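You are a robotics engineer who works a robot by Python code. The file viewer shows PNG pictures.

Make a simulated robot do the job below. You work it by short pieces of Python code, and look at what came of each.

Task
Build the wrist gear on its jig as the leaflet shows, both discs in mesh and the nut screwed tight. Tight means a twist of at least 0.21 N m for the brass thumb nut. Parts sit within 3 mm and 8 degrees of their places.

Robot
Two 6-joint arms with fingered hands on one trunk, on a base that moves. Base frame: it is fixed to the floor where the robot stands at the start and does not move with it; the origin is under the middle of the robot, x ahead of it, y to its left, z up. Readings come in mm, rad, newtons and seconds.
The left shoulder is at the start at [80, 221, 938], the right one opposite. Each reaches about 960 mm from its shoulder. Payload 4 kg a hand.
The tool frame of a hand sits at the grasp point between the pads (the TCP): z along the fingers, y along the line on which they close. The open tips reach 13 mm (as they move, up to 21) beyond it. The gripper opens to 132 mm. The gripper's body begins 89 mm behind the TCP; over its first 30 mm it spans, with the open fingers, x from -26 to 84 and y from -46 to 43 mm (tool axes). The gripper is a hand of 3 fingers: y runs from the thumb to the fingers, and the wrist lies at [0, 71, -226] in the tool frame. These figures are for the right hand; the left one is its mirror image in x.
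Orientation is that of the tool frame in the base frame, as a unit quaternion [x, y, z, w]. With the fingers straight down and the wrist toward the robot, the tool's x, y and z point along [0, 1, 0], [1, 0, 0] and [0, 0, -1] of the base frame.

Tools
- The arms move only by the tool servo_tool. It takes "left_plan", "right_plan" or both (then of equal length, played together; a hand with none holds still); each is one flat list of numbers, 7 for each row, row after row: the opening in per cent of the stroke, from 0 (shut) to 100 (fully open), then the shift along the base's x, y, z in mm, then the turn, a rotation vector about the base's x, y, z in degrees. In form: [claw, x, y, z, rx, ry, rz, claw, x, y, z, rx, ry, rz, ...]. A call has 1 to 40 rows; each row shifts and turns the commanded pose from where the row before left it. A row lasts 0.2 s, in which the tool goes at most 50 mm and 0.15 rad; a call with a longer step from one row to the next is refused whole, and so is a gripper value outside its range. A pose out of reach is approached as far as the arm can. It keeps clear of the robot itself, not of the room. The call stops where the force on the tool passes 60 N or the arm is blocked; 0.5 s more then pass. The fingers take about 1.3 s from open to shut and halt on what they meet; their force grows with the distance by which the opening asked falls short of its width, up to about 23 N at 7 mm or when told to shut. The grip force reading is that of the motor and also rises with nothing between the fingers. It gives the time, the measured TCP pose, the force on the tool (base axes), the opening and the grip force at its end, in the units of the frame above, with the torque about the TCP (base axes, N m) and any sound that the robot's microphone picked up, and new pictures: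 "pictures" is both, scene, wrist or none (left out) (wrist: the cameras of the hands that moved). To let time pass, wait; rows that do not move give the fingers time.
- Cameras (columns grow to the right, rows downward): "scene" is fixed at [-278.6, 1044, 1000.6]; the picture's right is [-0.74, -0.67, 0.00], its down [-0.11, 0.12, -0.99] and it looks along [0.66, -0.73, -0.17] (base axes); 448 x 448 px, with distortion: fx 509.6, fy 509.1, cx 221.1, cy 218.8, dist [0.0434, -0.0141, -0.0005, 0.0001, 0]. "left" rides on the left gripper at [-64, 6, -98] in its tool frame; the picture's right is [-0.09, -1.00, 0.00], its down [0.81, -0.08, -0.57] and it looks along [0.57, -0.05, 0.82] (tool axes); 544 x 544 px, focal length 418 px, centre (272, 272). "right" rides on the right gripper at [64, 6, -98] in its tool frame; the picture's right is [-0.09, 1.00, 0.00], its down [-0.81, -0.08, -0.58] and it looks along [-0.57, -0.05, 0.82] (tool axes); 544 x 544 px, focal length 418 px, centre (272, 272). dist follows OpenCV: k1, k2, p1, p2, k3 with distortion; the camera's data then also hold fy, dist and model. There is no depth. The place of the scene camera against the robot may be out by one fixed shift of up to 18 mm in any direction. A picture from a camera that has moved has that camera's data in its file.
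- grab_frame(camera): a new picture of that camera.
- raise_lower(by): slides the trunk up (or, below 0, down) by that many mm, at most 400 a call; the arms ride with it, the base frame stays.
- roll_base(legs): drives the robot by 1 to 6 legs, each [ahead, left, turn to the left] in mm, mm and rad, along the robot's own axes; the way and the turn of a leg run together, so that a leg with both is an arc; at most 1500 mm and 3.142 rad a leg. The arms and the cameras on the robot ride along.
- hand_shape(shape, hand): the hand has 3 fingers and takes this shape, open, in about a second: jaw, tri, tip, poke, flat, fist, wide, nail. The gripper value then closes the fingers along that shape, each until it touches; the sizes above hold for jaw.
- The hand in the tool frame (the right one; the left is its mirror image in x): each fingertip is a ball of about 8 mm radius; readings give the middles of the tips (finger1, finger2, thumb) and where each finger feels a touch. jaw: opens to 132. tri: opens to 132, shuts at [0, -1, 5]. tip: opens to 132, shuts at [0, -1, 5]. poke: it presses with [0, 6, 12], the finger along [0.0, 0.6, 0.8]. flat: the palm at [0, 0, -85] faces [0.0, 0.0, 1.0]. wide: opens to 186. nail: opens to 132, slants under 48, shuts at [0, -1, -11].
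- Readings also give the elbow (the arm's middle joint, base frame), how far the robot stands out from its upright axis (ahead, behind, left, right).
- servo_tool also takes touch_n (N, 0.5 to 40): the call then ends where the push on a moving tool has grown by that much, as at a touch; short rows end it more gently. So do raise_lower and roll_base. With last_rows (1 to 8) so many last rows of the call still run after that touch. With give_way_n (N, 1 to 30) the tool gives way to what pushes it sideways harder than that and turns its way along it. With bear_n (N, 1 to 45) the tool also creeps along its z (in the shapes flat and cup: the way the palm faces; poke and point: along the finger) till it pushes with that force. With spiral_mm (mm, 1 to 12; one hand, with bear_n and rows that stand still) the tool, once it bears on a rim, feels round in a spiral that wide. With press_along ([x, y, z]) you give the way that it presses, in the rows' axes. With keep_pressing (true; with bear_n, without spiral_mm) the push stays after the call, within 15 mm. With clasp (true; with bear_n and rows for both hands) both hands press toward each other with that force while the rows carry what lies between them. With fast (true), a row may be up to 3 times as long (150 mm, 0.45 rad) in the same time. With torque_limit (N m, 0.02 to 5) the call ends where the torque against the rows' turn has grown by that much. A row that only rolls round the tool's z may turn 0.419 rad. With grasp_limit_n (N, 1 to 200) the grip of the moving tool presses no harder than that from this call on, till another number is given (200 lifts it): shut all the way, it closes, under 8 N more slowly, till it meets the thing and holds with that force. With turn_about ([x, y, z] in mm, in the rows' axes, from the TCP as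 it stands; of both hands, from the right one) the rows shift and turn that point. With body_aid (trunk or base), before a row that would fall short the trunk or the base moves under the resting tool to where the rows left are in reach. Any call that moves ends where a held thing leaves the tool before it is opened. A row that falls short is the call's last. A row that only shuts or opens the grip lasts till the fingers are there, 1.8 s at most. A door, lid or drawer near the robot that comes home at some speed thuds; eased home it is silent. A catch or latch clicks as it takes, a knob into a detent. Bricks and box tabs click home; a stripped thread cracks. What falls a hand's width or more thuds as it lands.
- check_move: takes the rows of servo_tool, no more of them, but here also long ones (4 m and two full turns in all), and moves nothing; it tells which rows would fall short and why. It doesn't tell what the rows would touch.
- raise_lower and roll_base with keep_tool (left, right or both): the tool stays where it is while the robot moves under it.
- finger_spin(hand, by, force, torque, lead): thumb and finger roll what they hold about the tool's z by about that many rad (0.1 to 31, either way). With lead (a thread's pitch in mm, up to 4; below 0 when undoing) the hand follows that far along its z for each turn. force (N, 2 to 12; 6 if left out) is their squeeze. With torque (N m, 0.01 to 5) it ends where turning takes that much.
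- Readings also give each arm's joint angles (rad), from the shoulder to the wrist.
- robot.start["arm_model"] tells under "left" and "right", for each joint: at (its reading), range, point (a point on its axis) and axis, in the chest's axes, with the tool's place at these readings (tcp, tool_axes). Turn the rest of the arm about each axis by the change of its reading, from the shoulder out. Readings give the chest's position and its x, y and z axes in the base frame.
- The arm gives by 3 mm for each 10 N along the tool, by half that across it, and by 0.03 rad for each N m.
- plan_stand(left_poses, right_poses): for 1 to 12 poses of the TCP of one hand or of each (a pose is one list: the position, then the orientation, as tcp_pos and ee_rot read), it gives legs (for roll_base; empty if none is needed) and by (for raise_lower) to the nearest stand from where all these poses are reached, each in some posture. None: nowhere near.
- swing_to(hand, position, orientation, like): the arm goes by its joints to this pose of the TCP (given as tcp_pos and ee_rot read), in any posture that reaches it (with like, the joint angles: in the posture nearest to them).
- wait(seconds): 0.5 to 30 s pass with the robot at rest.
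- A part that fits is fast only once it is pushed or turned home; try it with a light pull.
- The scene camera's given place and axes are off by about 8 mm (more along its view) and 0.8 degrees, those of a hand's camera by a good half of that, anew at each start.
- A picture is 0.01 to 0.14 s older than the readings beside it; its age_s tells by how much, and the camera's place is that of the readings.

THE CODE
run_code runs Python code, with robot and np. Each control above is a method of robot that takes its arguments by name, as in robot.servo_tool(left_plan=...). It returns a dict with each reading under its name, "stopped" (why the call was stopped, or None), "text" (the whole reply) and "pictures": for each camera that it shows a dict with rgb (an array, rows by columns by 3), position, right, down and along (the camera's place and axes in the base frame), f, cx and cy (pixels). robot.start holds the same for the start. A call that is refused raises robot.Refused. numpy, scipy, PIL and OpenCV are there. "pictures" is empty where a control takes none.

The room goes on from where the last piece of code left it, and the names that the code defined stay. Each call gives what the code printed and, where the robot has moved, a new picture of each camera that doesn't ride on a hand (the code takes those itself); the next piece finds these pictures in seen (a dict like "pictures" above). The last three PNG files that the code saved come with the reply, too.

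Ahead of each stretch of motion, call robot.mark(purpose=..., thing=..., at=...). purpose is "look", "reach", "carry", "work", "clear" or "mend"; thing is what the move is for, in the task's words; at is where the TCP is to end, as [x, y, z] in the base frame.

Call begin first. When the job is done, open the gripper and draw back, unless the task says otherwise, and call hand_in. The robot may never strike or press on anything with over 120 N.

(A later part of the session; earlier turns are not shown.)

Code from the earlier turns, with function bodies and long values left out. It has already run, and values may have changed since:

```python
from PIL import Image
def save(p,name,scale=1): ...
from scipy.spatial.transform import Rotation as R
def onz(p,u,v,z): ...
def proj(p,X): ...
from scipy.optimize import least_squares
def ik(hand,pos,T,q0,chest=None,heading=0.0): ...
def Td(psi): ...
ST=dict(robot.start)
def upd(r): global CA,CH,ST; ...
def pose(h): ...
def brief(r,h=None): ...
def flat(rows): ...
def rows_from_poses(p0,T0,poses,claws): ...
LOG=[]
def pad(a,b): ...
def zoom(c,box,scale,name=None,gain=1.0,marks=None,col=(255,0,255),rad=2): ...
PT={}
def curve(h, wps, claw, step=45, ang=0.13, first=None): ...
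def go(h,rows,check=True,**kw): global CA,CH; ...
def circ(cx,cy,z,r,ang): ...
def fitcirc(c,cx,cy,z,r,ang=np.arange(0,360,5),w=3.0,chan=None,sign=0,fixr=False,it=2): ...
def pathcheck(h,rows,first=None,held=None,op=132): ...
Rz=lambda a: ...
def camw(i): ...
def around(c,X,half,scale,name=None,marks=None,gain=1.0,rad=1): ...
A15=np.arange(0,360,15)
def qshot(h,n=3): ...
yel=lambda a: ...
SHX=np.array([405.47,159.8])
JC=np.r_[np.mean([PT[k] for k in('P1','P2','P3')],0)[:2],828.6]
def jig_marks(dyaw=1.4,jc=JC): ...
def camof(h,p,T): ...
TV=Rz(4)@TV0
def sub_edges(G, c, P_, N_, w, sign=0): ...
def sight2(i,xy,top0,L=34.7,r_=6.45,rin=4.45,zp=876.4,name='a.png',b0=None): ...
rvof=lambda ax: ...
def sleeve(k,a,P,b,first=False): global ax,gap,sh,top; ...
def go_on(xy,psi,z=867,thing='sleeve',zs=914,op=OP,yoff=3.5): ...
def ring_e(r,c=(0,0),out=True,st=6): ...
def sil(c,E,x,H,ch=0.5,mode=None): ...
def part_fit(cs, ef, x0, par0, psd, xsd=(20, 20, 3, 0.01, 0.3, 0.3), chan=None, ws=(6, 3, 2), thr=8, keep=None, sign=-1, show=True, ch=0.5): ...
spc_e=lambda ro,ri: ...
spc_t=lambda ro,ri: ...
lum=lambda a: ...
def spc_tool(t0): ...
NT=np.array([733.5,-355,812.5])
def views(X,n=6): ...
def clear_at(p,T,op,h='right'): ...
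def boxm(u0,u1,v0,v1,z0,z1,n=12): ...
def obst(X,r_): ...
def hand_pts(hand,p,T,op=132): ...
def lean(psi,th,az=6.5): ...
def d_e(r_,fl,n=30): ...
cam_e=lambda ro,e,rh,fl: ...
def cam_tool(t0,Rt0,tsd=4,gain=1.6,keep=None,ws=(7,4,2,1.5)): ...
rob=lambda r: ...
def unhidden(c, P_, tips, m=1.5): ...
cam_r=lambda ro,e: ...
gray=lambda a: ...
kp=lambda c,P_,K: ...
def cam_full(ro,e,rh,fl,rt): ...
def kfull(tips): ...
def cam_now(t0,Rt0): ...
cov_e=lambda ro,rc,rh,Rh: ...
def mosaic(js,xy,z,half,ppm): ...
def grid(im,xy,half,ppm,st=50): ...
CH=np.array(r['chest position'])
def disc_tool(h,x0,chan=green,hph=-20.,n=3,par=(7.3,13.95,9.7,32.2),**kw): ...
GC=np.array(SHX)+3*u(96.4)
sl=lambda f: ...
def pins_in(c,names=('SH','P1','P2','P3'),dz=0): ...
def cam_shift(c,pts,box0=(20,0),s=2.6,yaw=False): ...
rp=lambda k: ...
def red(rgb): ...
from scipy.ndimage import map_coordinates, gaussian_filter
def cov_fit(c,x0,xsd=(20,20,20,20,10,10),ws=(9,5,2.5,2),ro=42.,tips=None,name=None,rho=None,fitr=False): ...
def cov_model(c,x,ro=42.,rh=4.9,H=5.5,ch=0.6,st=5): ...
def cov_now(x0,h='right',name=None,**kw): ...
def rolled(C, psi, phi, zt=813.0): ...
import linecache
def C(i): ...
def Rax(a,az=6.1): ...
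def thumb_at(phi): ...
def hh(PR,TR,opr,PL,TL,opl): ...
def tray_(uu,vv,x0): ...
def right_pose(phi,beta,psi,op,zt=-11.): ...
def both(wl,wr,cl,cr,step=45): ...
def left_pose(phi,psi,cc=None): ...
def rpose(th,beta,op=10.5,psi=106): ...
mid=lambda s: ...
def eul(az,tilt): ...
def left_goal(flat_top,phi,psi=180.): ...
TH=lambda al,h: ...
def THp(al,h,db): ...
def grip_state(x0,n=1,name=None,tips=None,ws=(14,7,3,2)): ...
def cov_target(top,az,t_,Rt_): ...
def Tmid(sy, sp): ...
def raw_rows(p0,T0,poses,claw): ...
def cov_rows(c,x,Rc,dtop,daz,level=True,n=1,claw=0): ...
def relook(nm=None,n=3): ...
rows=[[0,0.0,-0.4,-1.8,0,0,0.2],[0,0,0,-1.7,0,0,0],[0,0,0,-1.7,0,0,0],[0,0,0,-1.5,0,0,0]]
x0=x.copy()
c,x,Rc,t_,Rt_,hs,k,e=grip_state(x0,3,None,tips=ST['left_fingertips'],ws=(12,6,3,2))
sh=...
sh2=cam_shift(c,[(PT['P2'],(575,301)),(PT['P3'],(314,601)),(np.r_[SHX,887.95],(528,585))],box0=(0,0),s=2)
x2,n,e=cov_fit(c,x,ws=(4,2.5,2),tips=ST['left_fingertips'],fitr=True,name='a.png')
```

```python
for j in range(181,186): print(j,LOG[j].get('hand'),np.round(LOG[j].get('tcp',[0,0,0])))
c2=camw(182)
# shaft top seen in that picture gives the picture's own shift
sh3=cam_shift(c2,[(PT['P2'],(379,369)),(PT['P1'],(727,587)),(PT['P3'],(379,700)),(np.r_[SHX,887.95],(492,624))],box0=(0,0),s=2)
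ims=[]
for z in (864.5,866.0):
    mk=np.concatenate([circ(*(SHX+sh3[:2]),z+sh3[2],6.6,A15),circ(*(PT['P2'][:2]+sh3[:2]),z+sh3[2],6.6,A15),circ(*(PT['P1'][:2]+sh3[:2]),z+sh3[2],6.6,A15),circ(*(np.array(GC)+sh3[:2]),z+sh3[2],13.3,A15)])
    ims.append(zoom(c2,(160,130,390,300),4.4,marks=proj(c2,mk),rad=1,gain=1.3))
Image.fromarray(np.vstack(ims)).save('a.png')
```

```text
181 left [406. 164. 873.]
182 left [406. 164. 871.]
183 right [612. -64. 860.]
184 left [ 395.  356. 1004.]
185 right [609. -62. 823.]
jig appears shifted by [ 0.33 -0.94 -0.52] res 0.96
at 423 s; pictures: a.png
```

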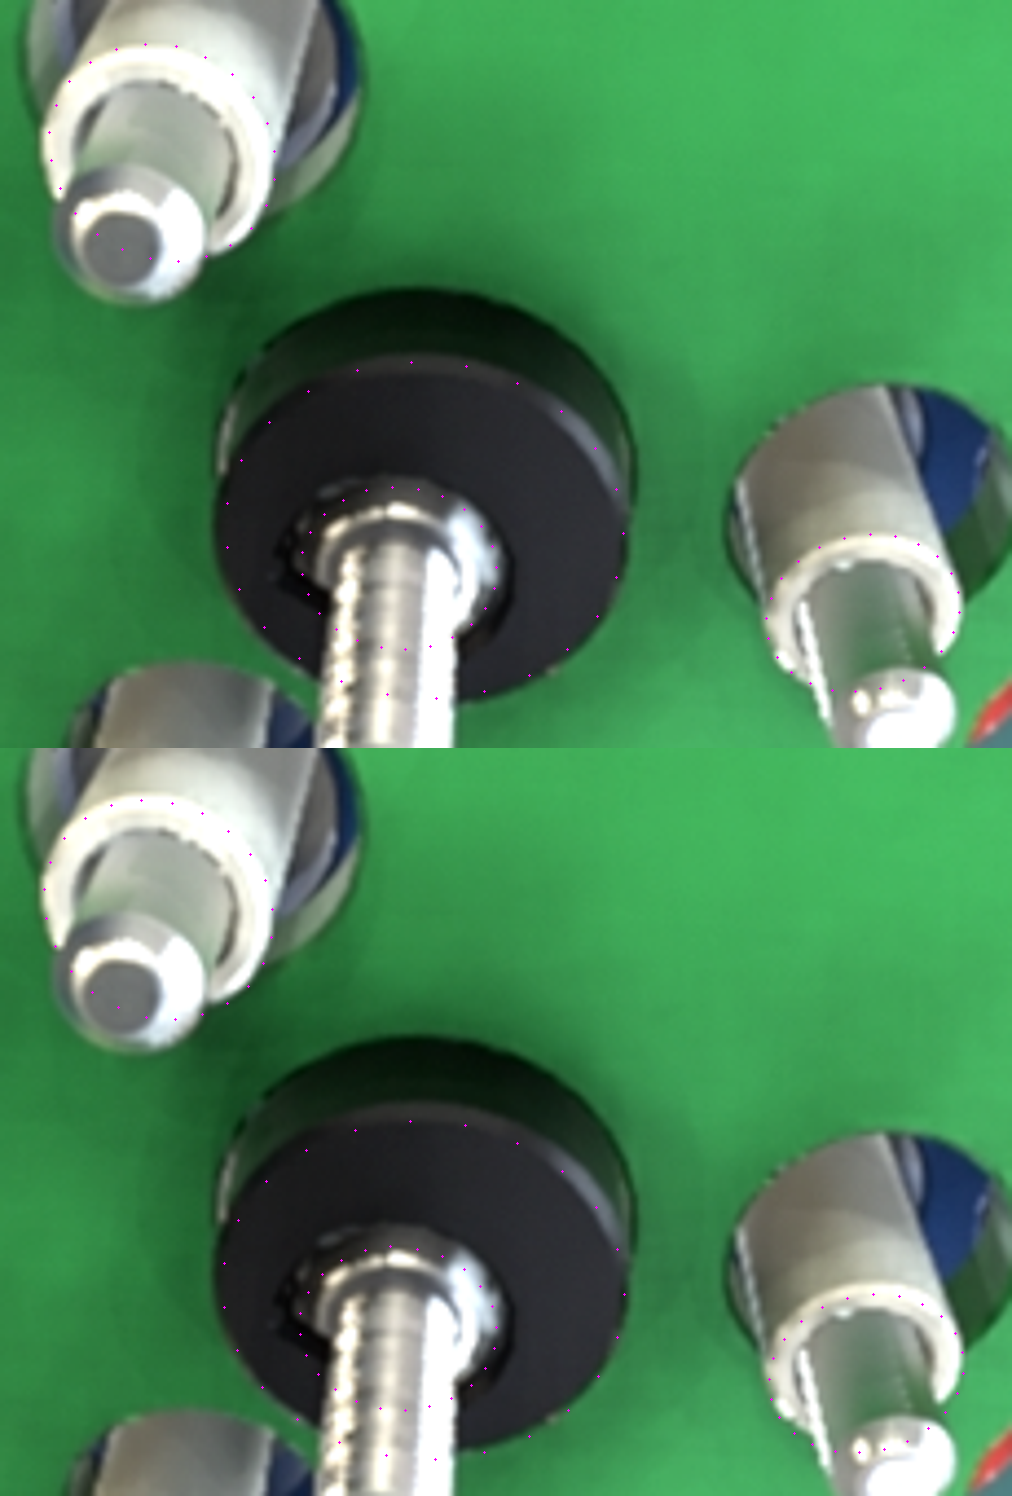

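```python
print(NT)
ims=[]
for j in (75,77,78):
    cj=camw(j)
    for z in (811.5,813.5,815.5):
        f_,e=fitcirc(cj,733.5,-355,z,15,ang=np.arange(-40,140,5),w=4,chan=yel,it=3);print(j,z,np.round(f_,2),e)
cj=camw(77);X=np.array([733.5,-355,813.4])
mk=np.concatenate([circ(733.5,-355,813.4,15,A15),circ(733.5,-355,801.4,15,A15)])
a=around(cj,X-[0,0,4],65,8,marks=proj(cj,mk),gain=1.0)
Image.fromarray(a).save('a.png')
ca=camw(214);b=around(ca,X-[0,0,6],30,16,marks=proj(ca,mk),gain=1.5);Image.fromarray(b).save('b.png')
```

```text
[ 733.5 -355.   812.5]
75 811.5 [ 734.68 -352.5    15.87] 0.22392594566225021
75 813.5 [ 734.21 -354.1    15.29] 0.15225495224106034
75 815.5 [ 733.12 -355.98   15.26] 0.20932633187900507
77 811.5 [ 734.65 -352.61   16.26] 0.18138192788190466
77 813.5 [ 733.6  -355.04   15.93] 0.15329125822189305
77 815.5 [ 732.69 -357.42   15.51] 0.1306710285027446
78 811.5 [ 734.8  -351.     16.09] 0.1519264793494699
78 813.5 [ 733.78 -352.95   15.83] 0.1433884212681953
78 815.5 [ 732.97 -355.04   15.49] 0.16580280116968282
at 423 s; pictures: a.png, b.png
```

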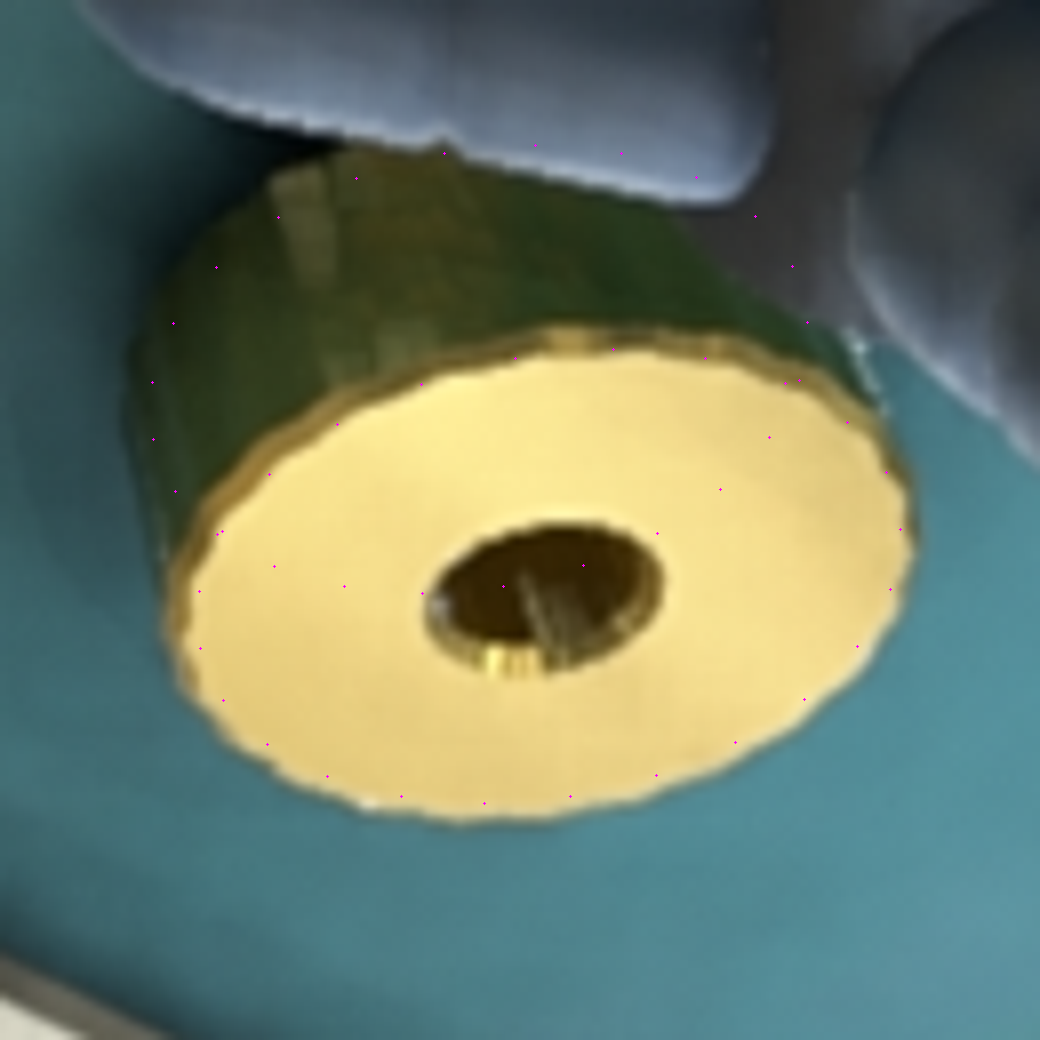

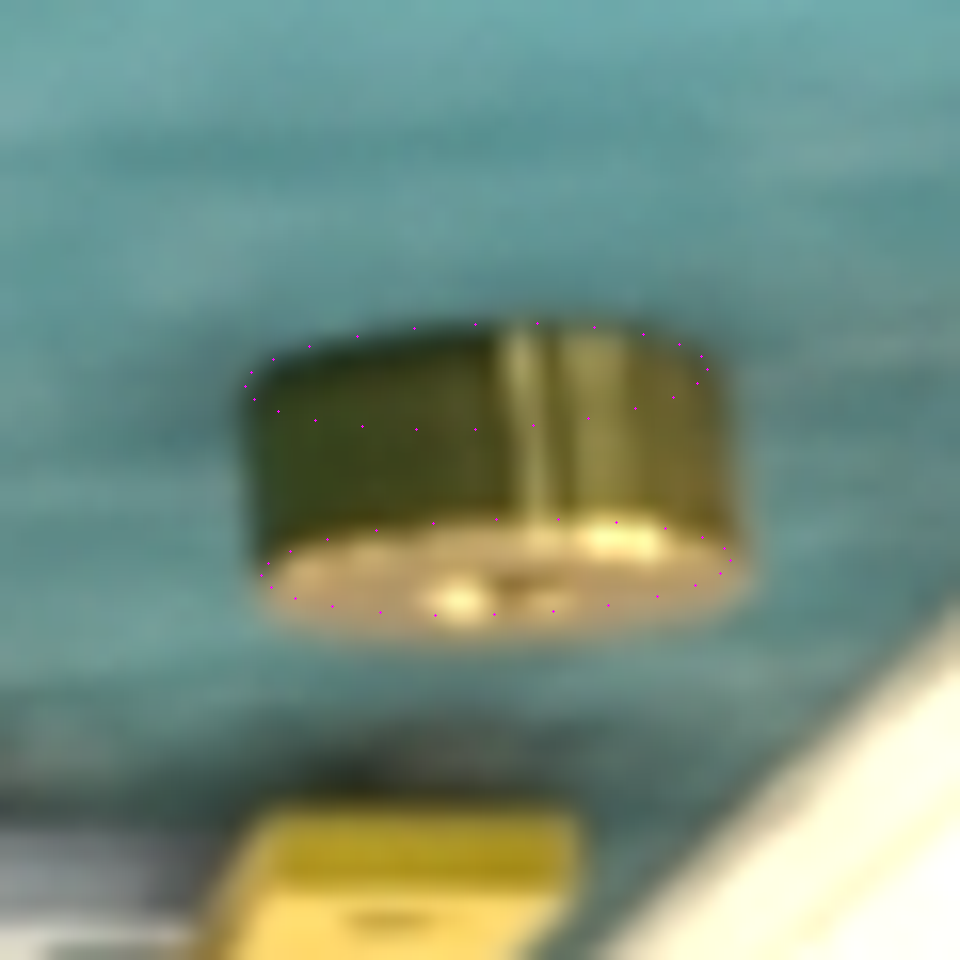

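```python
robot.mark(purpose='reach',thing='brass thumb nut',at=[733.5,-355,816])
r=upd(robot.hand_shape(shape='tip',hand='right'));print(r['right_opening'],r['right_fingertips'],r['right_shape'])
iR=qshot('right',1);save(camw(iR),'a.png',2)
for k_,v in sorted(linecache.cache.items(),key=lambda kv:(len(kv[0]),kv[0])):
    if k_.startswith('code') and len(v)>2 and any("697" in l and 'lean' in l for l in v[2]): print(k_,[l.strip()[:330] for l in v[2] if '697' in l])
```

```text
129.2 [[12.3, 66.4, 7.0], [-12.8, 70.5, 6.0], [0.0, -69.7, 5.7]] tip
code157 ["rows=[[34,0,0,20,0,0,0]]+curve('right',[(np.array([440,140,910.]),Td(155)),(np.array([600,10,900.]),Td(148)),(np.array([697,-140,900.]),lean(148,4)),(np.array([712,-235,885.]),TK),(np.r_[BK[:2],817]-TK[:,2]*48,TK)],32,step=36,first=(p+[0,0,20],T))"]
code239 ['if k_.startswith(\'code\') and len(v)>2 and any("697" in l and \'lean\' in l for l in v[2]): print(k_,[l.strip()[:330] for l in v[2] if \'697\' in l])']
at 424 s; pictures: scene, a.png
```

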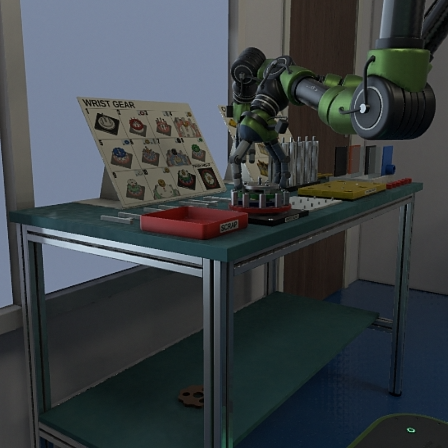

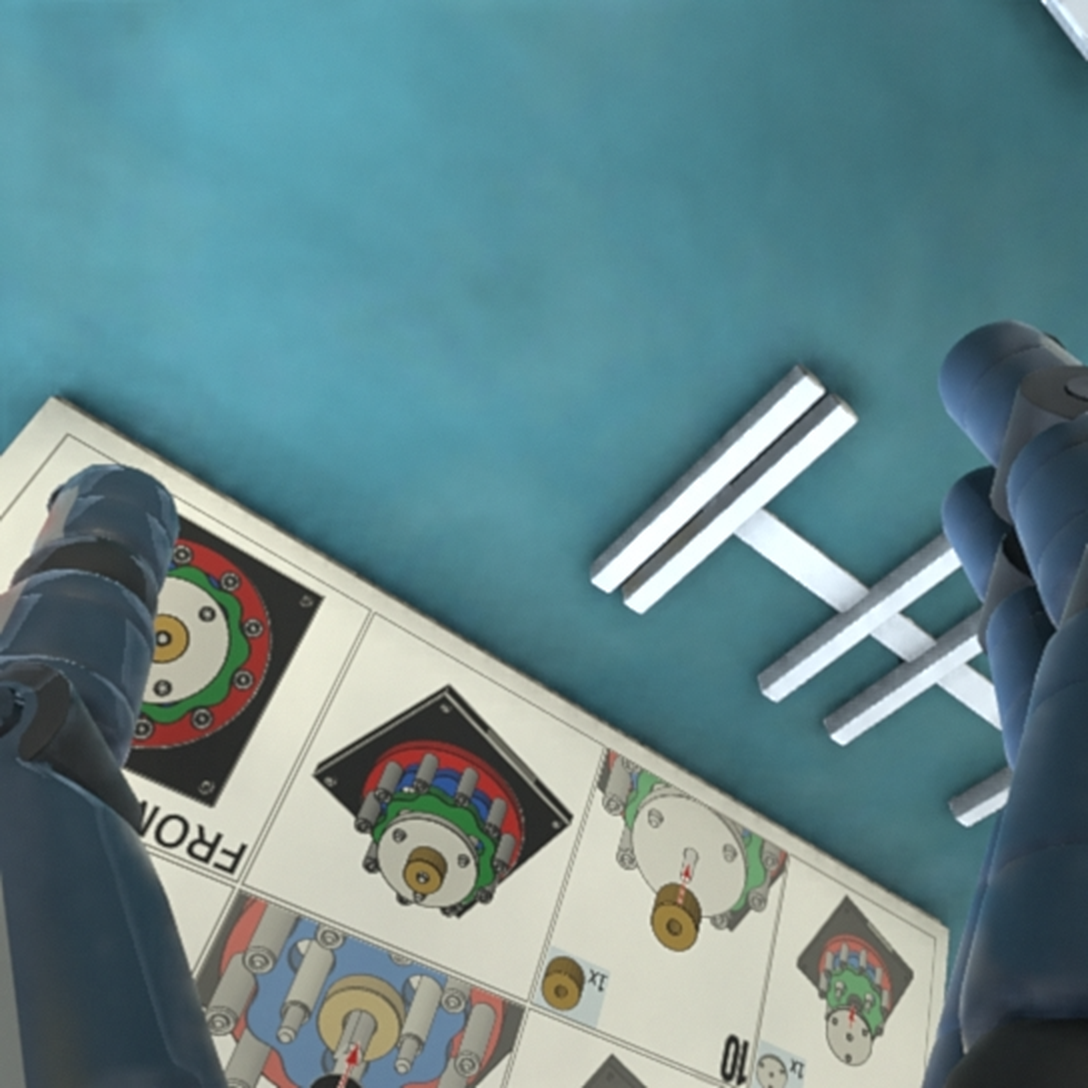

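```python
NT=np.array([733.4,-355.2,814.7])
for psi in (125,130,135,140,145,150):
    q,e=ik('right',np.r_[NT[:2],815.5],Td(psi),[0.1,0.7,0,0.8,2.7,1.2,0.8],CH);print(psi,q.round(2),round(e,1),clear_at(np.r_[NT[:2],815.5],Td(psi),46),clear_at(np.r_[NT[:2]-[4,0],860],Td(psi),46)['chip'])
wps=[(np.array([668,-105,908.]),lean(143,2)),(np.array([700,-170,900.]),lean(143,4)),(np.array([714,-250,890.]),lean(141,3)),(np.array([726,-330,868.]),Td(138)),(np.r_[NT[:2],842],Td(137))]
rr=curve('right',wps,34,step=40)
pathcheck('right',rr,op=46)
print(robot.check_move(right_plan=flat(rr))['text'][:200])
pl,Tl=pose('left');rvV=R.from_matrix(TV@Tl.T).as_rotvec()
rl=curve('left',[(pl+[0,0,40],Tl),(np.array([402,235,965.]),R.from_rotvec(0.4*rvV).as_matrix()@Tl),(np.array([395,355,1004.]),TV)],70,step=40)
print(len(rl),len(rr));print(np.round(rl,1));print(robot.check_move(left_plan=flat(rl))['text'][:200])
```

```text
125 [0.12 0.81 0.   0.48 2.48 0.9  1.15] 0.0 {'leaf': (187, 4), 'chip': (14, 2), 'rack': (1, 13)} (39, 2)
130 [0.13 0.77 0.   0.55 2.54 0.87 1.03] 0.0 {'leaf': (189, 4), 'chip': (11, 2), 'rack': (4, 13)} (37, 2)
135 [0.14 0.75 0.   0.6  2.59 0.84 0.91] 0.0 {'leaf': (192, 4), 'chip': (9, 2), 'rack': (7, 13)} (34, 5)
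140 [0.15 0.72 0.   0.64 2.66 0.81 0.79] 0.0 {'leaf': (195, 4), 'chip': (6, 5), 'rack': (11, 13)} (31, 5)
145 [0.15 0.71 0.   0.68 2.73 0.78 0.66] 0.0 {'leaf': (198, 4), 'chip': (4, 5), 'rack': (15, 13)} (29, 5)
150 [0.16 0.69 0.   0.7  2.81 0.76 0.53] 0.0 {'leaf': (199, 14), 'chip': (1, 5), 'rack': (19, 13)} (27, 5)
[644. -70. 912.] {'leaf': 99, 'chip': 211, 'rack': 45}
[ 667. -103.  908.] {'leaf': 81, 'chip': 171, 'rack': 31}
[ 687. -137.  904.] {'leaf': 76, 'chip': 131, 'rack': 30}
[ 701. -174.  899.] {'leaf': 92, 'chip': 94, 'rack': 20}
[ 708. -213.  895.] {'leaf': 104, 'chip': 65, 'rack': 23}
[ 714. -251.  890.] {'leaf': 127, 'chip': 47, 'rack': 25}
[ 720. -290.  882.] {'leaf': 153, 'chip': 43, 'rack': 24}
[ 726. -328.  869.] {'leaf': 179, 'chip': 37, 'rack': 15}
[ 733. -355.  842.] {'leaf': 197, 'chip': 20, 'rack': 8}
every row is in reach
right fingertips at the last pose, as now bent (base frame): [[675.0, -318.0, 834.0], [689.0, -298.0, 835.0], [785.0, -404.0, 837.0]]
10 9
[[70.   0.   0.  37.2  0.   0.   0. ]
 [70.  -0.9 17.2 25.6 -3.4 -1.1 -4.1]
 [70.  -1.1 21.7 11.6 -4.2 -1.4 -5.1]
 [70.  -1.2 22.2  9.5 -4.3 -1.4 -5.2]
 [70.  -1.2 22.5  9.7 -4.3 -1.4 -5.2]
 [70.  -1.3 22.3  9.5 -4.3 -1.4 -5.1]
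 [70.  -1.3 23.   8.7 -4.4 -1.4 -5.2]
 [70.  -1.3 22.9  7.5 -4.3 -1.4 -5.2]
 [70.  -1.4 22.9  6.1 -4.3 -1.4 -5.2]
 [70.  -1.4 22.8  4.6 -4.3 -1.4 -5.1]]
left hand would fall short: row 1 (row 1: joint 5 at its end (1 is at the shoulder); short by 6.0 mm and 0.0 rad; another posture of the arm reaches the last pose; with body_aid the robot looks for a
at 424 s; pictures: scene
```

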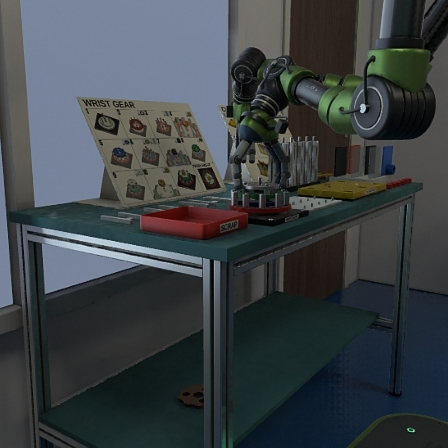

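```python
Ta=Rz(-8)@Tl;rvV=R.from_matrix(TV@Ta.T).as_rotvec()
rl=rows_from_poses(pl,Tl,[(pl+[0,0,30],Ta)],[70])
rl+=curve('left',[(pl+[0,14,55],R.from_rotvec(0.12*rvV).as_matrix()@Rz(-2)@Ta),(np.array([402,245,965.]),R.from_rotvec(0.5*rvV).as_matrix()@Ta),(np.array([395,355,1000.]),TV)],70,step=40,first=(pl+[0,0,30],Ta))
wps[-2]=(np.array([727,-330,868.]),Td(139));wps[-1]=(np.r_[NT[:2],842],Td(138))
rr=curve('right',wps,33,step=37)
rl,rr=pad(rl,rr);print(len(rl))
chk=robot.check_move(left_plan=flat(rl),right_plan=flat(rr))['text'];print(chk[:250]);assert chk.startswith('every')
robot.mark(purpose='reach',thing='brass thumb nut',at=[733.4,-355.2,842])
r=upd(robot.servo_tool(left_plan=flat(rl),right_plan=flat(rr)));brief(r);print(r['right_fingertips'])
iR=qshot('right');save(camw(iR),'a.png',2)
iL=qshot('left');around(camw(iL),np.r_[JC[:2],865],100,5,'b.png')
```

```text
10
every row is in reach
left fingertips at the last pose, as now bent (base frame): [[341.0, 345.0, 1008.0], [351.0, 326.0, 1019.0], [444.0, 372.0, 981.0]]
right fingertips at the last pose, as now bent (base frame): [[675.0, -318.0, 834.0], [688.0, -2
t 426.8 stopped None
  left pos [ 394.6  355.7 1002.6] yaw 200.1 z [-0.078 -0.552 -0.83 ] F [0.1, 0.3, -0.6] M [-0.03, 0.02, 0.0] open 93.1 gf 0.0 q [ 0.73  0.07  0.    2.17  0.56 -1.9  -2.99]
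  right pos [ 732.7 -354.9  840. ] yaw 138.0 z [ 0.006  0.001 -1.   ] F [-0.3, -0.4, -0.1] M [-0.02, 0.02, -0.01] open 44.4 gf 0.0 q [0.14 0.68 0.   0.81 2.68 0.92 0.77]
[[11.4, 30.1, 4.9], [-12.6, 29.9, 5.1], [0.5, -31.6, 4.1]]
at 427 s; pictures: scene, a.png, b.png
```

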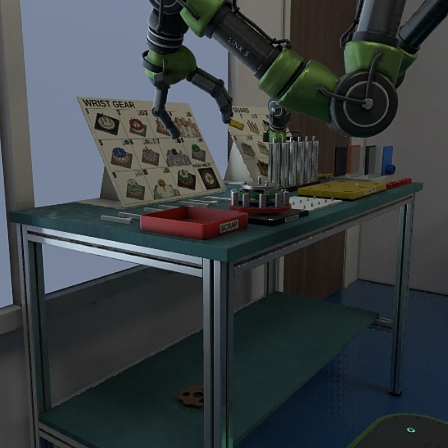

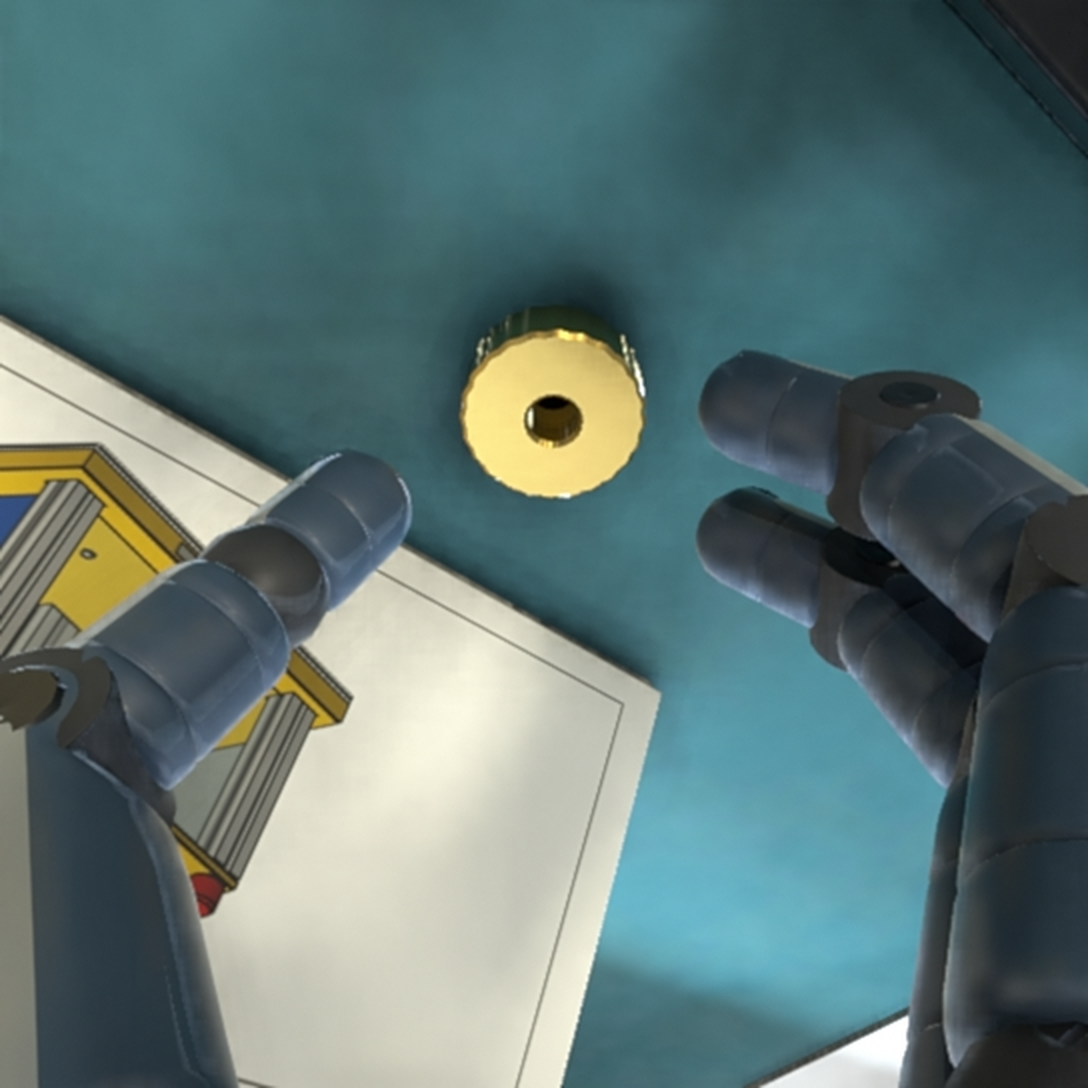

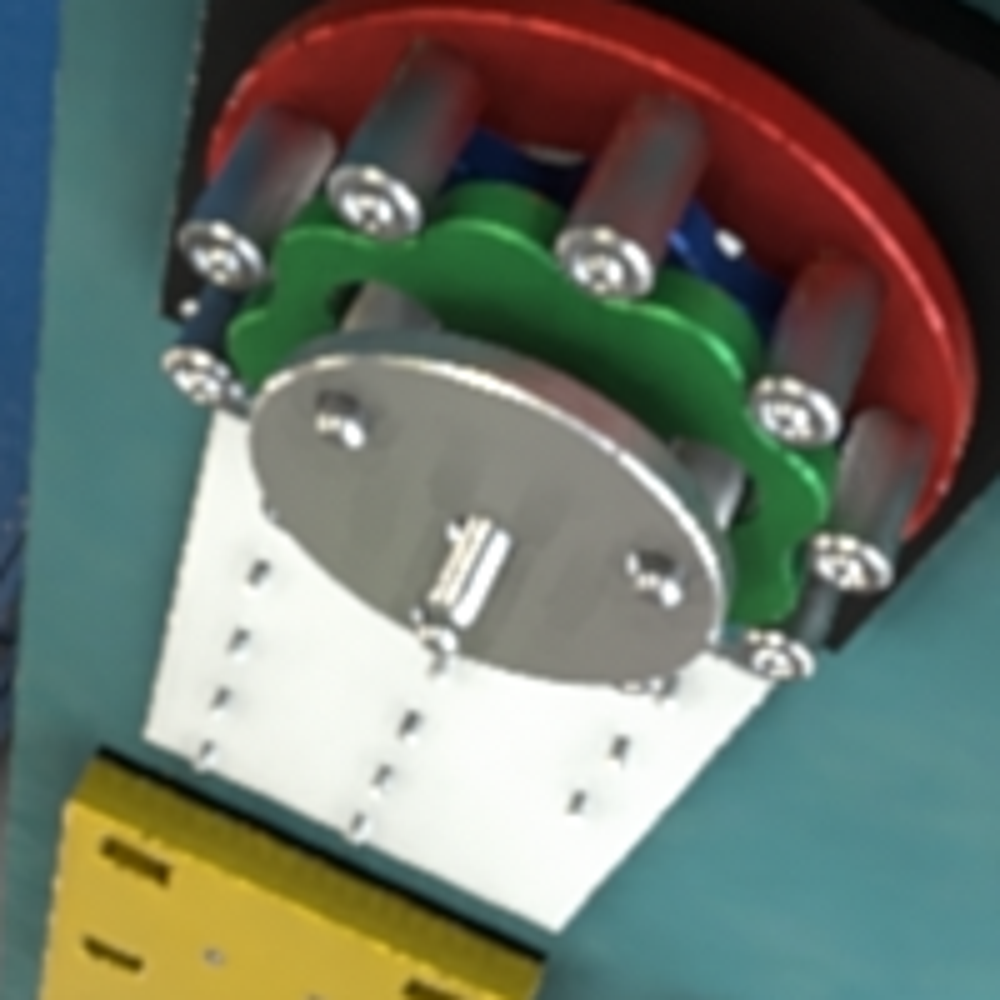

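```python
def nut_model(x,ro,rh):
    Rm=R.from_euler('zyx',x[3:6],degrees=True).as_matrix()
    a=np.radians(np.arange(0,360,5));uu=np.stack([np.cos(a),np.sin(a),0*a],1);b=np.radians(np.arange(0,360,12));vv=np.stack([np.cos(b),np.sin(b),0*b],1)
    return np.r_[uu*ro+[0,0,-0.3],vv*rh]@Rm.T+x[:3],np.r_[uu,-vv]@Rm.T,Rm
def nut_fit(cs,x0,xsd=(20,20,20,.01,3,3),ws=(9,5,2.5,2),ro=15.6,rsd=0.003,tips=None,name=None):
    x=np.r_[np.array(x0,float),4.7,ro];x00=x.copy();Gs=[gaussian_filter(red(c['rgb']),0.6) for c in cs]
    for w in ws:
        obs=[]
        for c,G in zip(cs,Gs):
            P,N,Rm=nut_model(x,x[7],x[6]);uv=proj(c,P);n=proj(c,P+N*0.3)-uv
            tg=proj(c,P+np.cross(Rm[:,2],N)*0.3)-uv;tg/=np.linalg.norm(tg,axis=1)[:,None]
            n=n-(n*tg).sum(1)[:,None]*tg;n/=np.linalg.norm(n,axis=1)[:,None]
            s=np.arange(-w,w+.01,0.2);Q=uv[:,None]+s[None,:,None]*n[:,None]
            val=lambda Q:map_coordinates(G,[Q[...,1]-.5,Q[...,0]-.5],order=1,mode='nearest')
            g=val(Q-0.7*n[:,None])-val(Q+0.7*n[:,None]);j=g.argmax(1);ok=(g.max(1)>12)&(j>0)&(j<len(s)-1)
            if tips is not None and c.get('hand')=='right': ok&=unhidden(c,P,tips)
            obs.append((c,uv+s[j][:,None]*n,n,ok))
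        def f(z):
            P2=nut_model(z,z[7],z[6])[0]
            return np.concatenate([((proj(c,P2)-ob)*n).sum(1)[ok] for c,ob,n,ok in obs]+[(z[:6]-x00[:6])/np.array(xsd),[(z[6]-4.7)/0.5,(z[7]-ro)/rsd]])
        x=least_squares(f,x,loss='soft_l1',f_scale=0.5).x
    k=sum(o[3].sum() for o in obs)
    if name: around(cs[0],x[:3],85,6,name,marks=proj(cs[0],nut_model(x,x[7],x[6])[0][obs[0][3]]))
    return x,k,np.median(np.abs(f(x)[:k]))
cR=camw(iR)
x,k,e=nut_fit([cR,camw(77),camw(75),camw(78)],np.r_[NT,0,0,0],xsd=(20,20,20,.01,.01,.01),rsd=2);print(x.round(2),k,e)
x,k,e=nut_fit([cR],np.r_[NT,0,0,0],xsd=(20,20,.01,.01,.01,.01),rsd=2,name='a.png');print(x.round(2),k,e,cR['p'].round(1))
```

```text
[ 732.63 -355.46  814.65   -0.     -0.     -0.      5.09   15.74] 197 0.883644471054489
[ 731.71 -355.44  814.7    -0.     -0.      0.      5.     15.48] 92 0.3464697405231705 [ 732.7 -355.   840.3]
at 427 s; pictures: a.png
```

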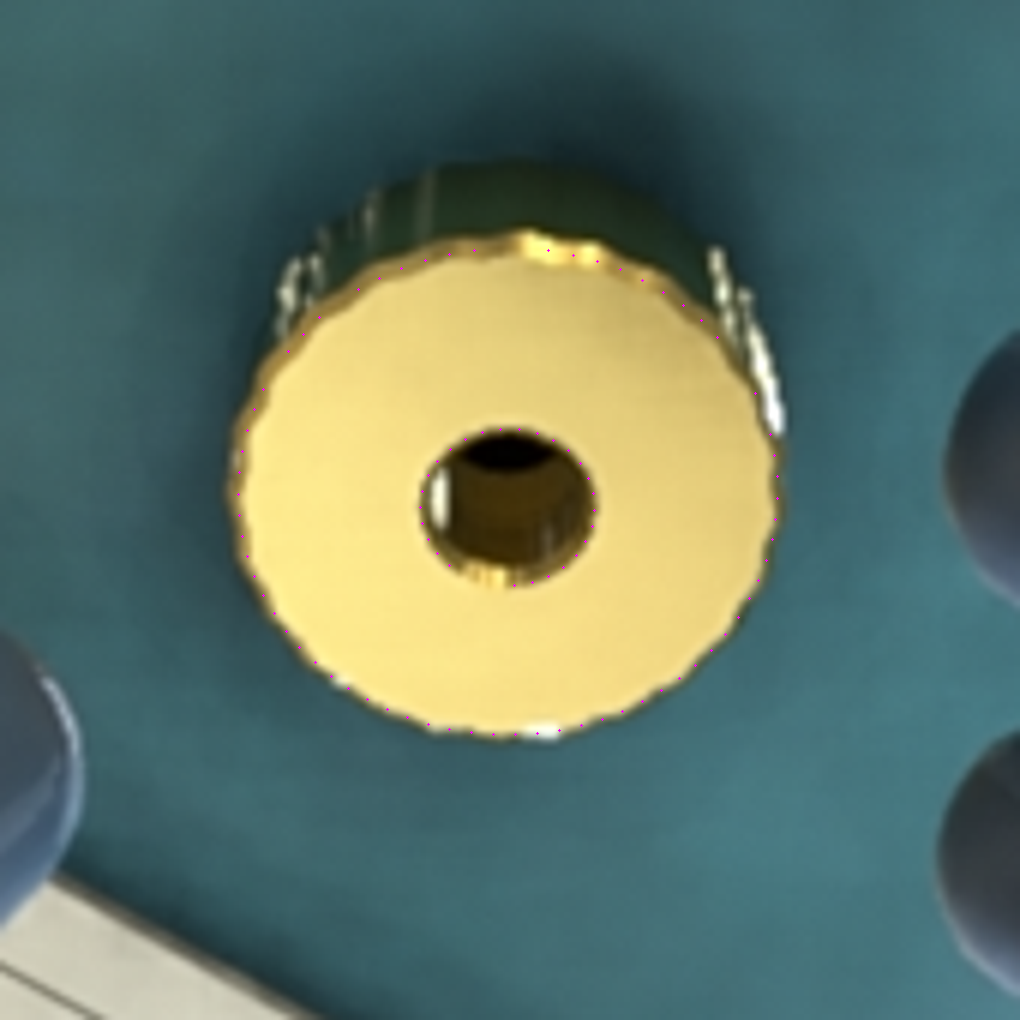

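```python
d=np.r_[x[:2],815.9]-1.5*cR['Tm'][:,1]-cR['p'];rv=np.degrees(R.from_matrix(Td(138)@cR['Tm'].T).as_rotvec());print(d.round(1),rv.round(2))
robot.mark(purpose='reach',thing='brass thumb nut',at=[732.8,-356.4,816])
r=go('right',[[33,d[0],d[1],-10,*rv],[33,0,0,-7,0,0,0]])
r=go('right',[[33,0,0,(d[2]+17)/2,0,0,0]]*2,touch_n=4)
r=go('right',[[0,0,0,0,0,0,0]],check=False,grasp_limit_n=8);print(r['right_fingertips'])
def nut_now(x0,name=None,n=3,**kw):
    j=qshot('right',n);c=camw(j);x,k,e=nut_fit([c],x0,ro=15.48,tips=ST['right_fingertips'],name=name,**kw)
    Rn=R.from_euler('zyx',x[3:6],degrees=True).as_matrix();t=c['Tm'].T@(x[:3]-c['p'])
    print('shot',j,'nut',x[:7].round(2),k,round(e,2),'in tool',t.round(2),(c['Tm'].T@Rn[:,2]).round(3),'tcp',c['p'].round(1));return c,x[:6],t,c['Tm'].T@Rn
c,xn,tN,RtN=nut_now(x[:6],'a.png')
```

```text
[  0.1  -1.5 -24.4] [-0.05  0.36 -0.  ]
t 427.7 stopped None
  right pos [ 732.9 -355.8  824.4] yaw 138.1 z [-0.006 -0.001 -1.   ] F [0.5, -0.9, -0.4] M [-0.01, 0.01, 0.0] open 44.4 gf 0.0 q [0.15 0.71 0.   0.71 2.66 0.87 0.8 ]
t 428.6 stopped None
  right pos [ 732.4 -356.8  818. ] yaw 138.1 z [-0.008 -0.001 -1.   ] F [-0.3, 0.4, -0.3] M [0.02, -0.04, 0.0] open 44.4 gf 0.1 q [0.15 0.72 0.   0.67 2.64 0.84 0.82]
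t 430.1 stopped None
  right pos [ 732.4 -356.9  817.7] yaw 138.1 z [-0.008 -0.001 -1.   ] F [0.0, 0.5, -0.4] M [-0.03, 0.0, 0.0] open 27.1 gf 4.2 q [0.15 0.72 0.   0.66 2.64 0.84 0.82]
   ['left_mean force: [0.2, -0.07, -0.17]', 'right_mean force: [-0.12, -0.13, 0.2]', 'right_touch: [[8.0, 13.8, 4.8], [-9.0, 15.2, 5.1], [-0.1, -15.1, 4.0]]']
[[12.5, 19.4, 4.6], [-12.1, 21.4, 5.6], [0.4, -21.9, 3.8]]
shot 223 nut [ 731.75 -356.9   817.91    0.      0.1     0.61    4.88] 70 0.46 in tool [ 0.7   1.22 -0.19] [ 0.013 -0.003 -1.   ] tcp [ 733.1 -357.2  817.7]
at 430 s; pictures: scene, a.png
```

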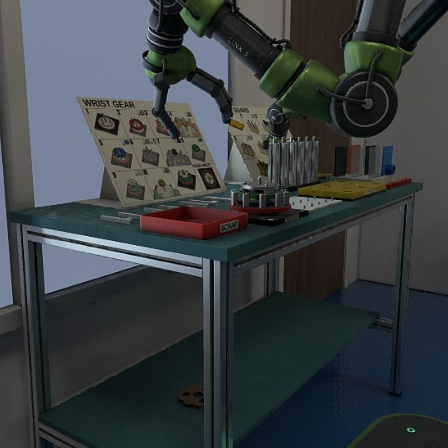

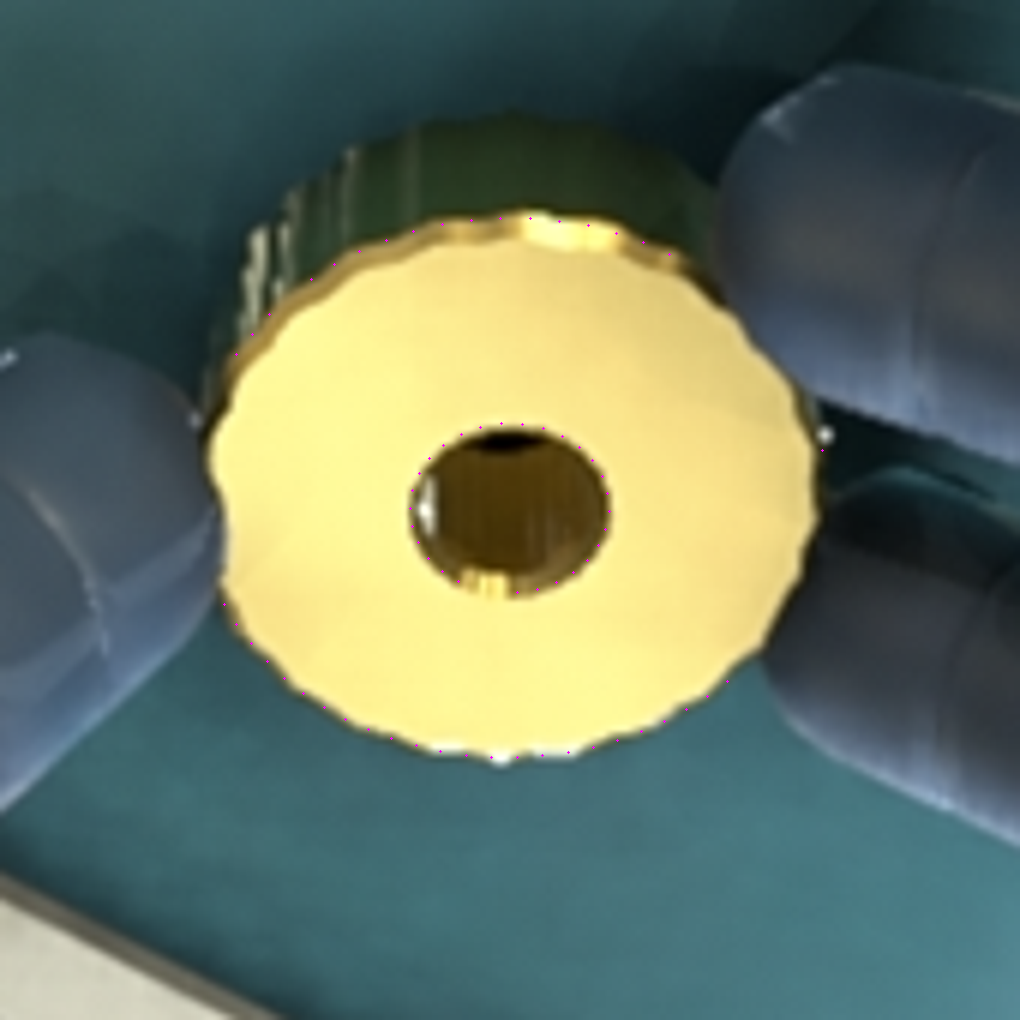

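```python
uc,vc=proj(c,xn[:3])[0];b0=np.array([int(round(uc-85)),int(round(vc-85))])
px=lambda a,b:(b0[0]+a/6,b0[1]+b/6)
for zt in (813.5,814.7,816,817.5):
    ctr=onz(c,*px(510,513),zt);rh=np.linalg.norm(onz(c,*px(409,507),zt)-onz(c,*px(610,518),zt))/2
    rf=np.linalg.norm((onz(c,*px(520,213),zt-0.7)-ctr)[:2])
    zb=min(np.arange(795,810,0.05),key=lambda z:abs(np.linalg.norm((onz(c,*px(515,115),z)-ctr)[:2])-rf))
    print(zt,ctr.round(2),'hole r %.2f outer r %.2f bottom %.1f'%(rh,rf,zb),(c['Tm'].T@(ctr-c['p'])).round(2))
```

```text
813.5 [ 733.81 -354.8   813.5 ] hole r 5.16 outer r 16.43 bottom 801.1 [-2.26  1.08  4.2 ]
814.7 [ 733.28 -355.34  814.7 ] hole r 5.10 outer r 16.25 bottom 802.5 [-1.5   1.12  3.01]
816 [ 732.71 -355.92  816.  ] hole r 5.04 outer r 16.05 bottom 803.9 [-0.68  1.16  1.71]
817.5 [ 732.04 -356.59  817.5 ] hole r 4.97 outer r 15.82 bottom 805.6 [0.27 1.21 0.22]
at 430 s; pictures: none, as the robot has not moved
```

```python
r=go('right',[[0,0,0,-1.5,0,0,0],[0,0,0,0,0,0,0],[0,0,0,0,0,0,0]],check=False,bear_n=8,grasp_limit_n=3.5);print(r['right_fingertips'])
def nut_hole(c,x0,rh=5.10,ro=16.2):
    # position from the hole's and the far rim's edges with known radii
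    G=gaussian_filter(red(c['rgb']),0.6);x=np.array(x0[:6],float)
    Rm=R.from_euler('zyx',x[3:6],degrees=True).as_matrix()
    b=np.radians(np.arange(0,360,8));vv=np.stack([np.cos(b),np.sin(b),0*b],1)@Rm.T
    for w in (7,4,2):
        P=x[:3]+vv*rh;uv=proj(c,P);n=proj(c,P-vv*0.3)-uv;n/=np.linalg.norm(n,axis=1)[:,None]
        s=np.arange(-w,w+.01,0.2);Q=uv[:,None]+s[None,:,None]*n[:,None]
        val=lambda Q:map_coordinates(G,[Q[...,1]-.5,Q[...,0]-.5],order=1,mode='nearest')
        g=val(Q-0.7*n[:,None])-val(Q+0.7*n[:,None]);j=g.argmax(1);ok=(g.max(1)>20)&(j>0)&(j<len(s)-1);ob=uv+s[j][:,None]*n
        x[:3]=least_squares(lambda z:np.r_[((proj(c,z+vv*rh)-ob)*n).sum(1)[ok],(z[2]-x0[2])*30],x[:3],loss='soft_l1',f_scale=0.3).x
    return x
c0=c;c=camw(qshot('right'))
for cc_ in (c0,c):
    p_=nut_hole(cc_,np.r_[cc_['p']+cc_['Tm']@[-1.5,1.1,3.0],0,0,0]);uvh=proj(cc_,p_[:3])[0]
    # the nut cannot move sideways in the fingers, so its height follows from x=-1.5 in the tool
    print(uvh.round(2),tray_(*uvh,-1.5))
around(c,p_[:3],85,6,'a.png');
```

```text
t 430.8 stopped None
  right pos [ 734.2 -356.5  813.7] yaw 137.9 z [-0.005 -0.002 -1.   ] F [-1.4, 0.0, 7.6] M [-0.02, 0.04, -0.01] open 27.9 gf 4.0 q [0.15 0.74 0.   0.62 2.63 0.82 0.83]
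   ['left_mean force: [0.27, 0.17, 0.15]', 'right_mean force: [-0.81, -0.59, 5.45]', 'right_touch: [[9.0, 15.6, 8.4], [-9.9, 15.6, 7.4], [-1.2, -16.8, 6.4]]']
[[12.5, 19.4, 4.6], [-12.1, 21.4, 5.6], [-0.1, -22.1, 3.2]]
[280.   252.84] [-1.5  1.1  2.8]
[281.78 257.76] [-1.5  1.6  0. ]
at 431 s; pictures: scene, a.png
```

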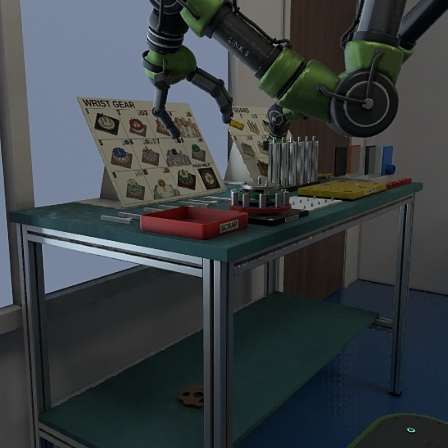

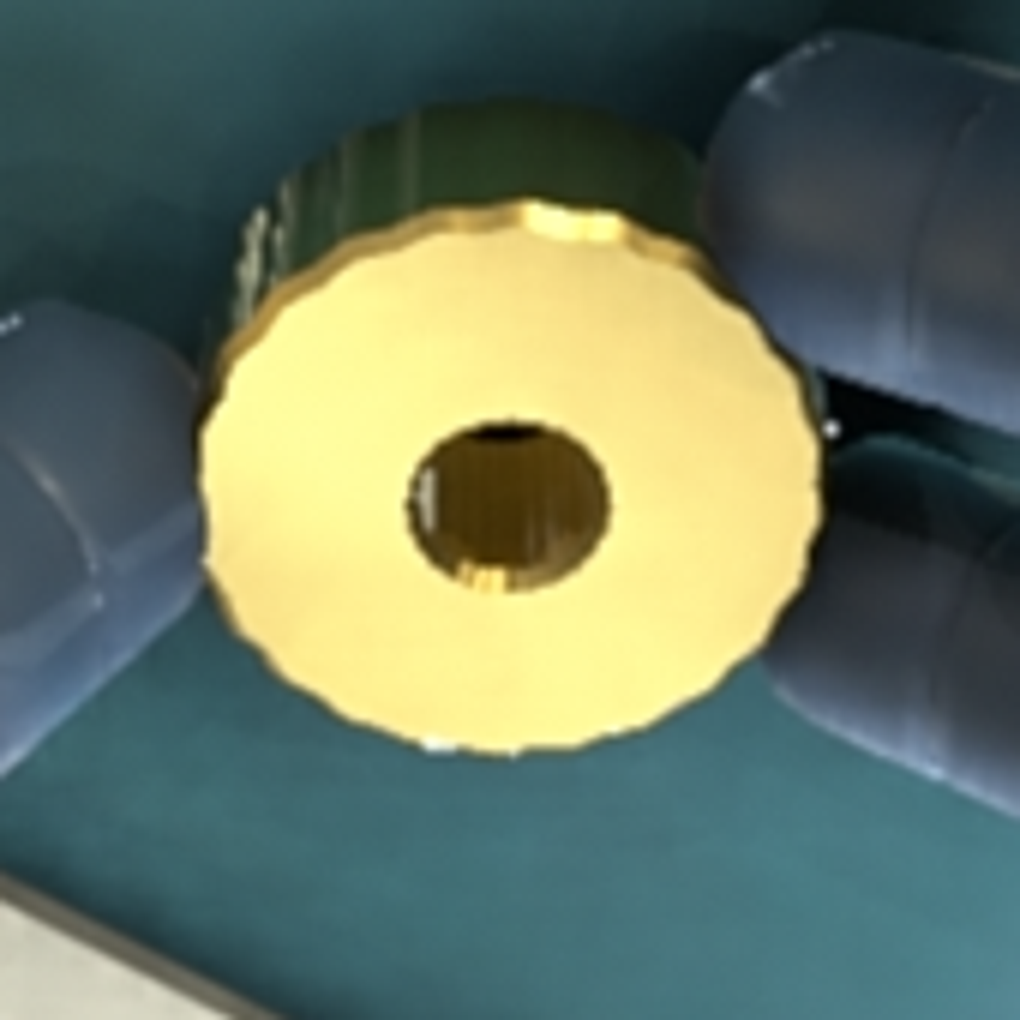

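```python
tN=np.array([-1.5,1.5,0.3]);TN=Td(196)
PN=np.r_[SHX,887.9+7+12.3]-TN@tN
pr,Tr=pose('right')
first=(pr+[0,0,16],Tr)
wps=[(np.array([730,-348,853.]),Td(138.5)),(np.array([722,-315,877.]),lean(139,1)),(np.array([713,-250,893.]),lean(141,3)),(np.array([700,-170,903.]),lean(143,4)),(np.array([662,-98,910.]),lean(144,2)),(np.array([560,25,920.]),Td(163)),(np.array([450,126,922.]),Td(188)),(PN,TN)]
rr=[[0,0,0,7,0,0,0],[0,0,0,9,0,0,0]]+curve('right',wps,0,step=44,first=first)
pathcheck('right',rr,op=30)
robot.mark(purpose='carry',thing='brass thumb nut',at=[float(v) for v in PN.round(1)])
r=go('right',rr,grasp_limit_n=8);print(r['right_fingertips'])
iR=qshot('right');c=camw(iR);save(c,'a.png',2)
iL=qshot('left');around(camw(iL),np.r_[JC[:2],890],60,8,'b.png');
```

```text
[ 734. -356.  821.] {'leaf': 199, 'chip': 14, 'rack': 10}
[ 734. -356.  830.] {'leaf': 201, 'chip': 18, 'rack': 10}
[ 727. -337.  864.] {'leaf': 190, 'chip': 39, 'rack': 13}
[ 720. -300.  882.] {'leaf': 163, 'chip': 49, 'rack': 23}
[ 714. -259.  891.] {'leaf': 135, 'chip': 54, 'rack': 27}
[ 709. -219.  898.] {'leaf': 108, 'chip': 68, 'rack': 26}
[ 702. -178.  902.] {'leaf': 91, 'chip': 96, 'rack': 24}
[ 688. -140.  906.] {'leaf': 80, 'chip': 134, 'rack': 28}
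[ 666. -104.  909.] {'leaf': 86, 'chip': 176, 'rack': 32}
[643. -70. 913.] {'leaf': 104, 'chip': 217, 'rack': 44}
[617. -37. 916.] {'leaf': 123, 'chip': 260, 'rack': 68}
[589.  -6. 918.] {'leaf': 144, 'chip': 304, 'rack': 98}
[561.  24. 920.] {'leaf': 165, 'chip': 347, 'rack': 128}
[531.  54. 921.] {'leaf': 186, 'chip': 391, 'rack': 158}
[501.  82. 922.] {'leaf': 210, 'chip': 432, 'rack': 190}
[471. 109. 922.] {'leaf': 233, 'chip': 464, 'rack': 221}
[439. 135. 921.] {'leaf': 257, 'chip': 496, 'rack': 254}
[407. 159. 907.] {'leaf': 277, 'chip': 525, 'rack': 284}
t 435.8 stopped None
  right pos [405.6 157.9 904.2] yaw 195.7 z [-0.005  0.004 -1.   ] F [-0.1, 0.7, -1.4] M [0.0, -0.03, -0.01] open 26.9 gf 8.2 q [-0.95  0.19  0.    1.76  2.72  1.38  0.64]
   ['right_touch: [[8.2, 14.3, 5.3], [-9.3, 15.5, 5.4], [-0.3, -15.6, 2.9]]']
[[11.6, 18.7, 4.1], [-12.1, 21.4, 5.6], [-0.2, -20.9, 3.5]]
at 436 s; pictures: scene, a.png, b.png
```

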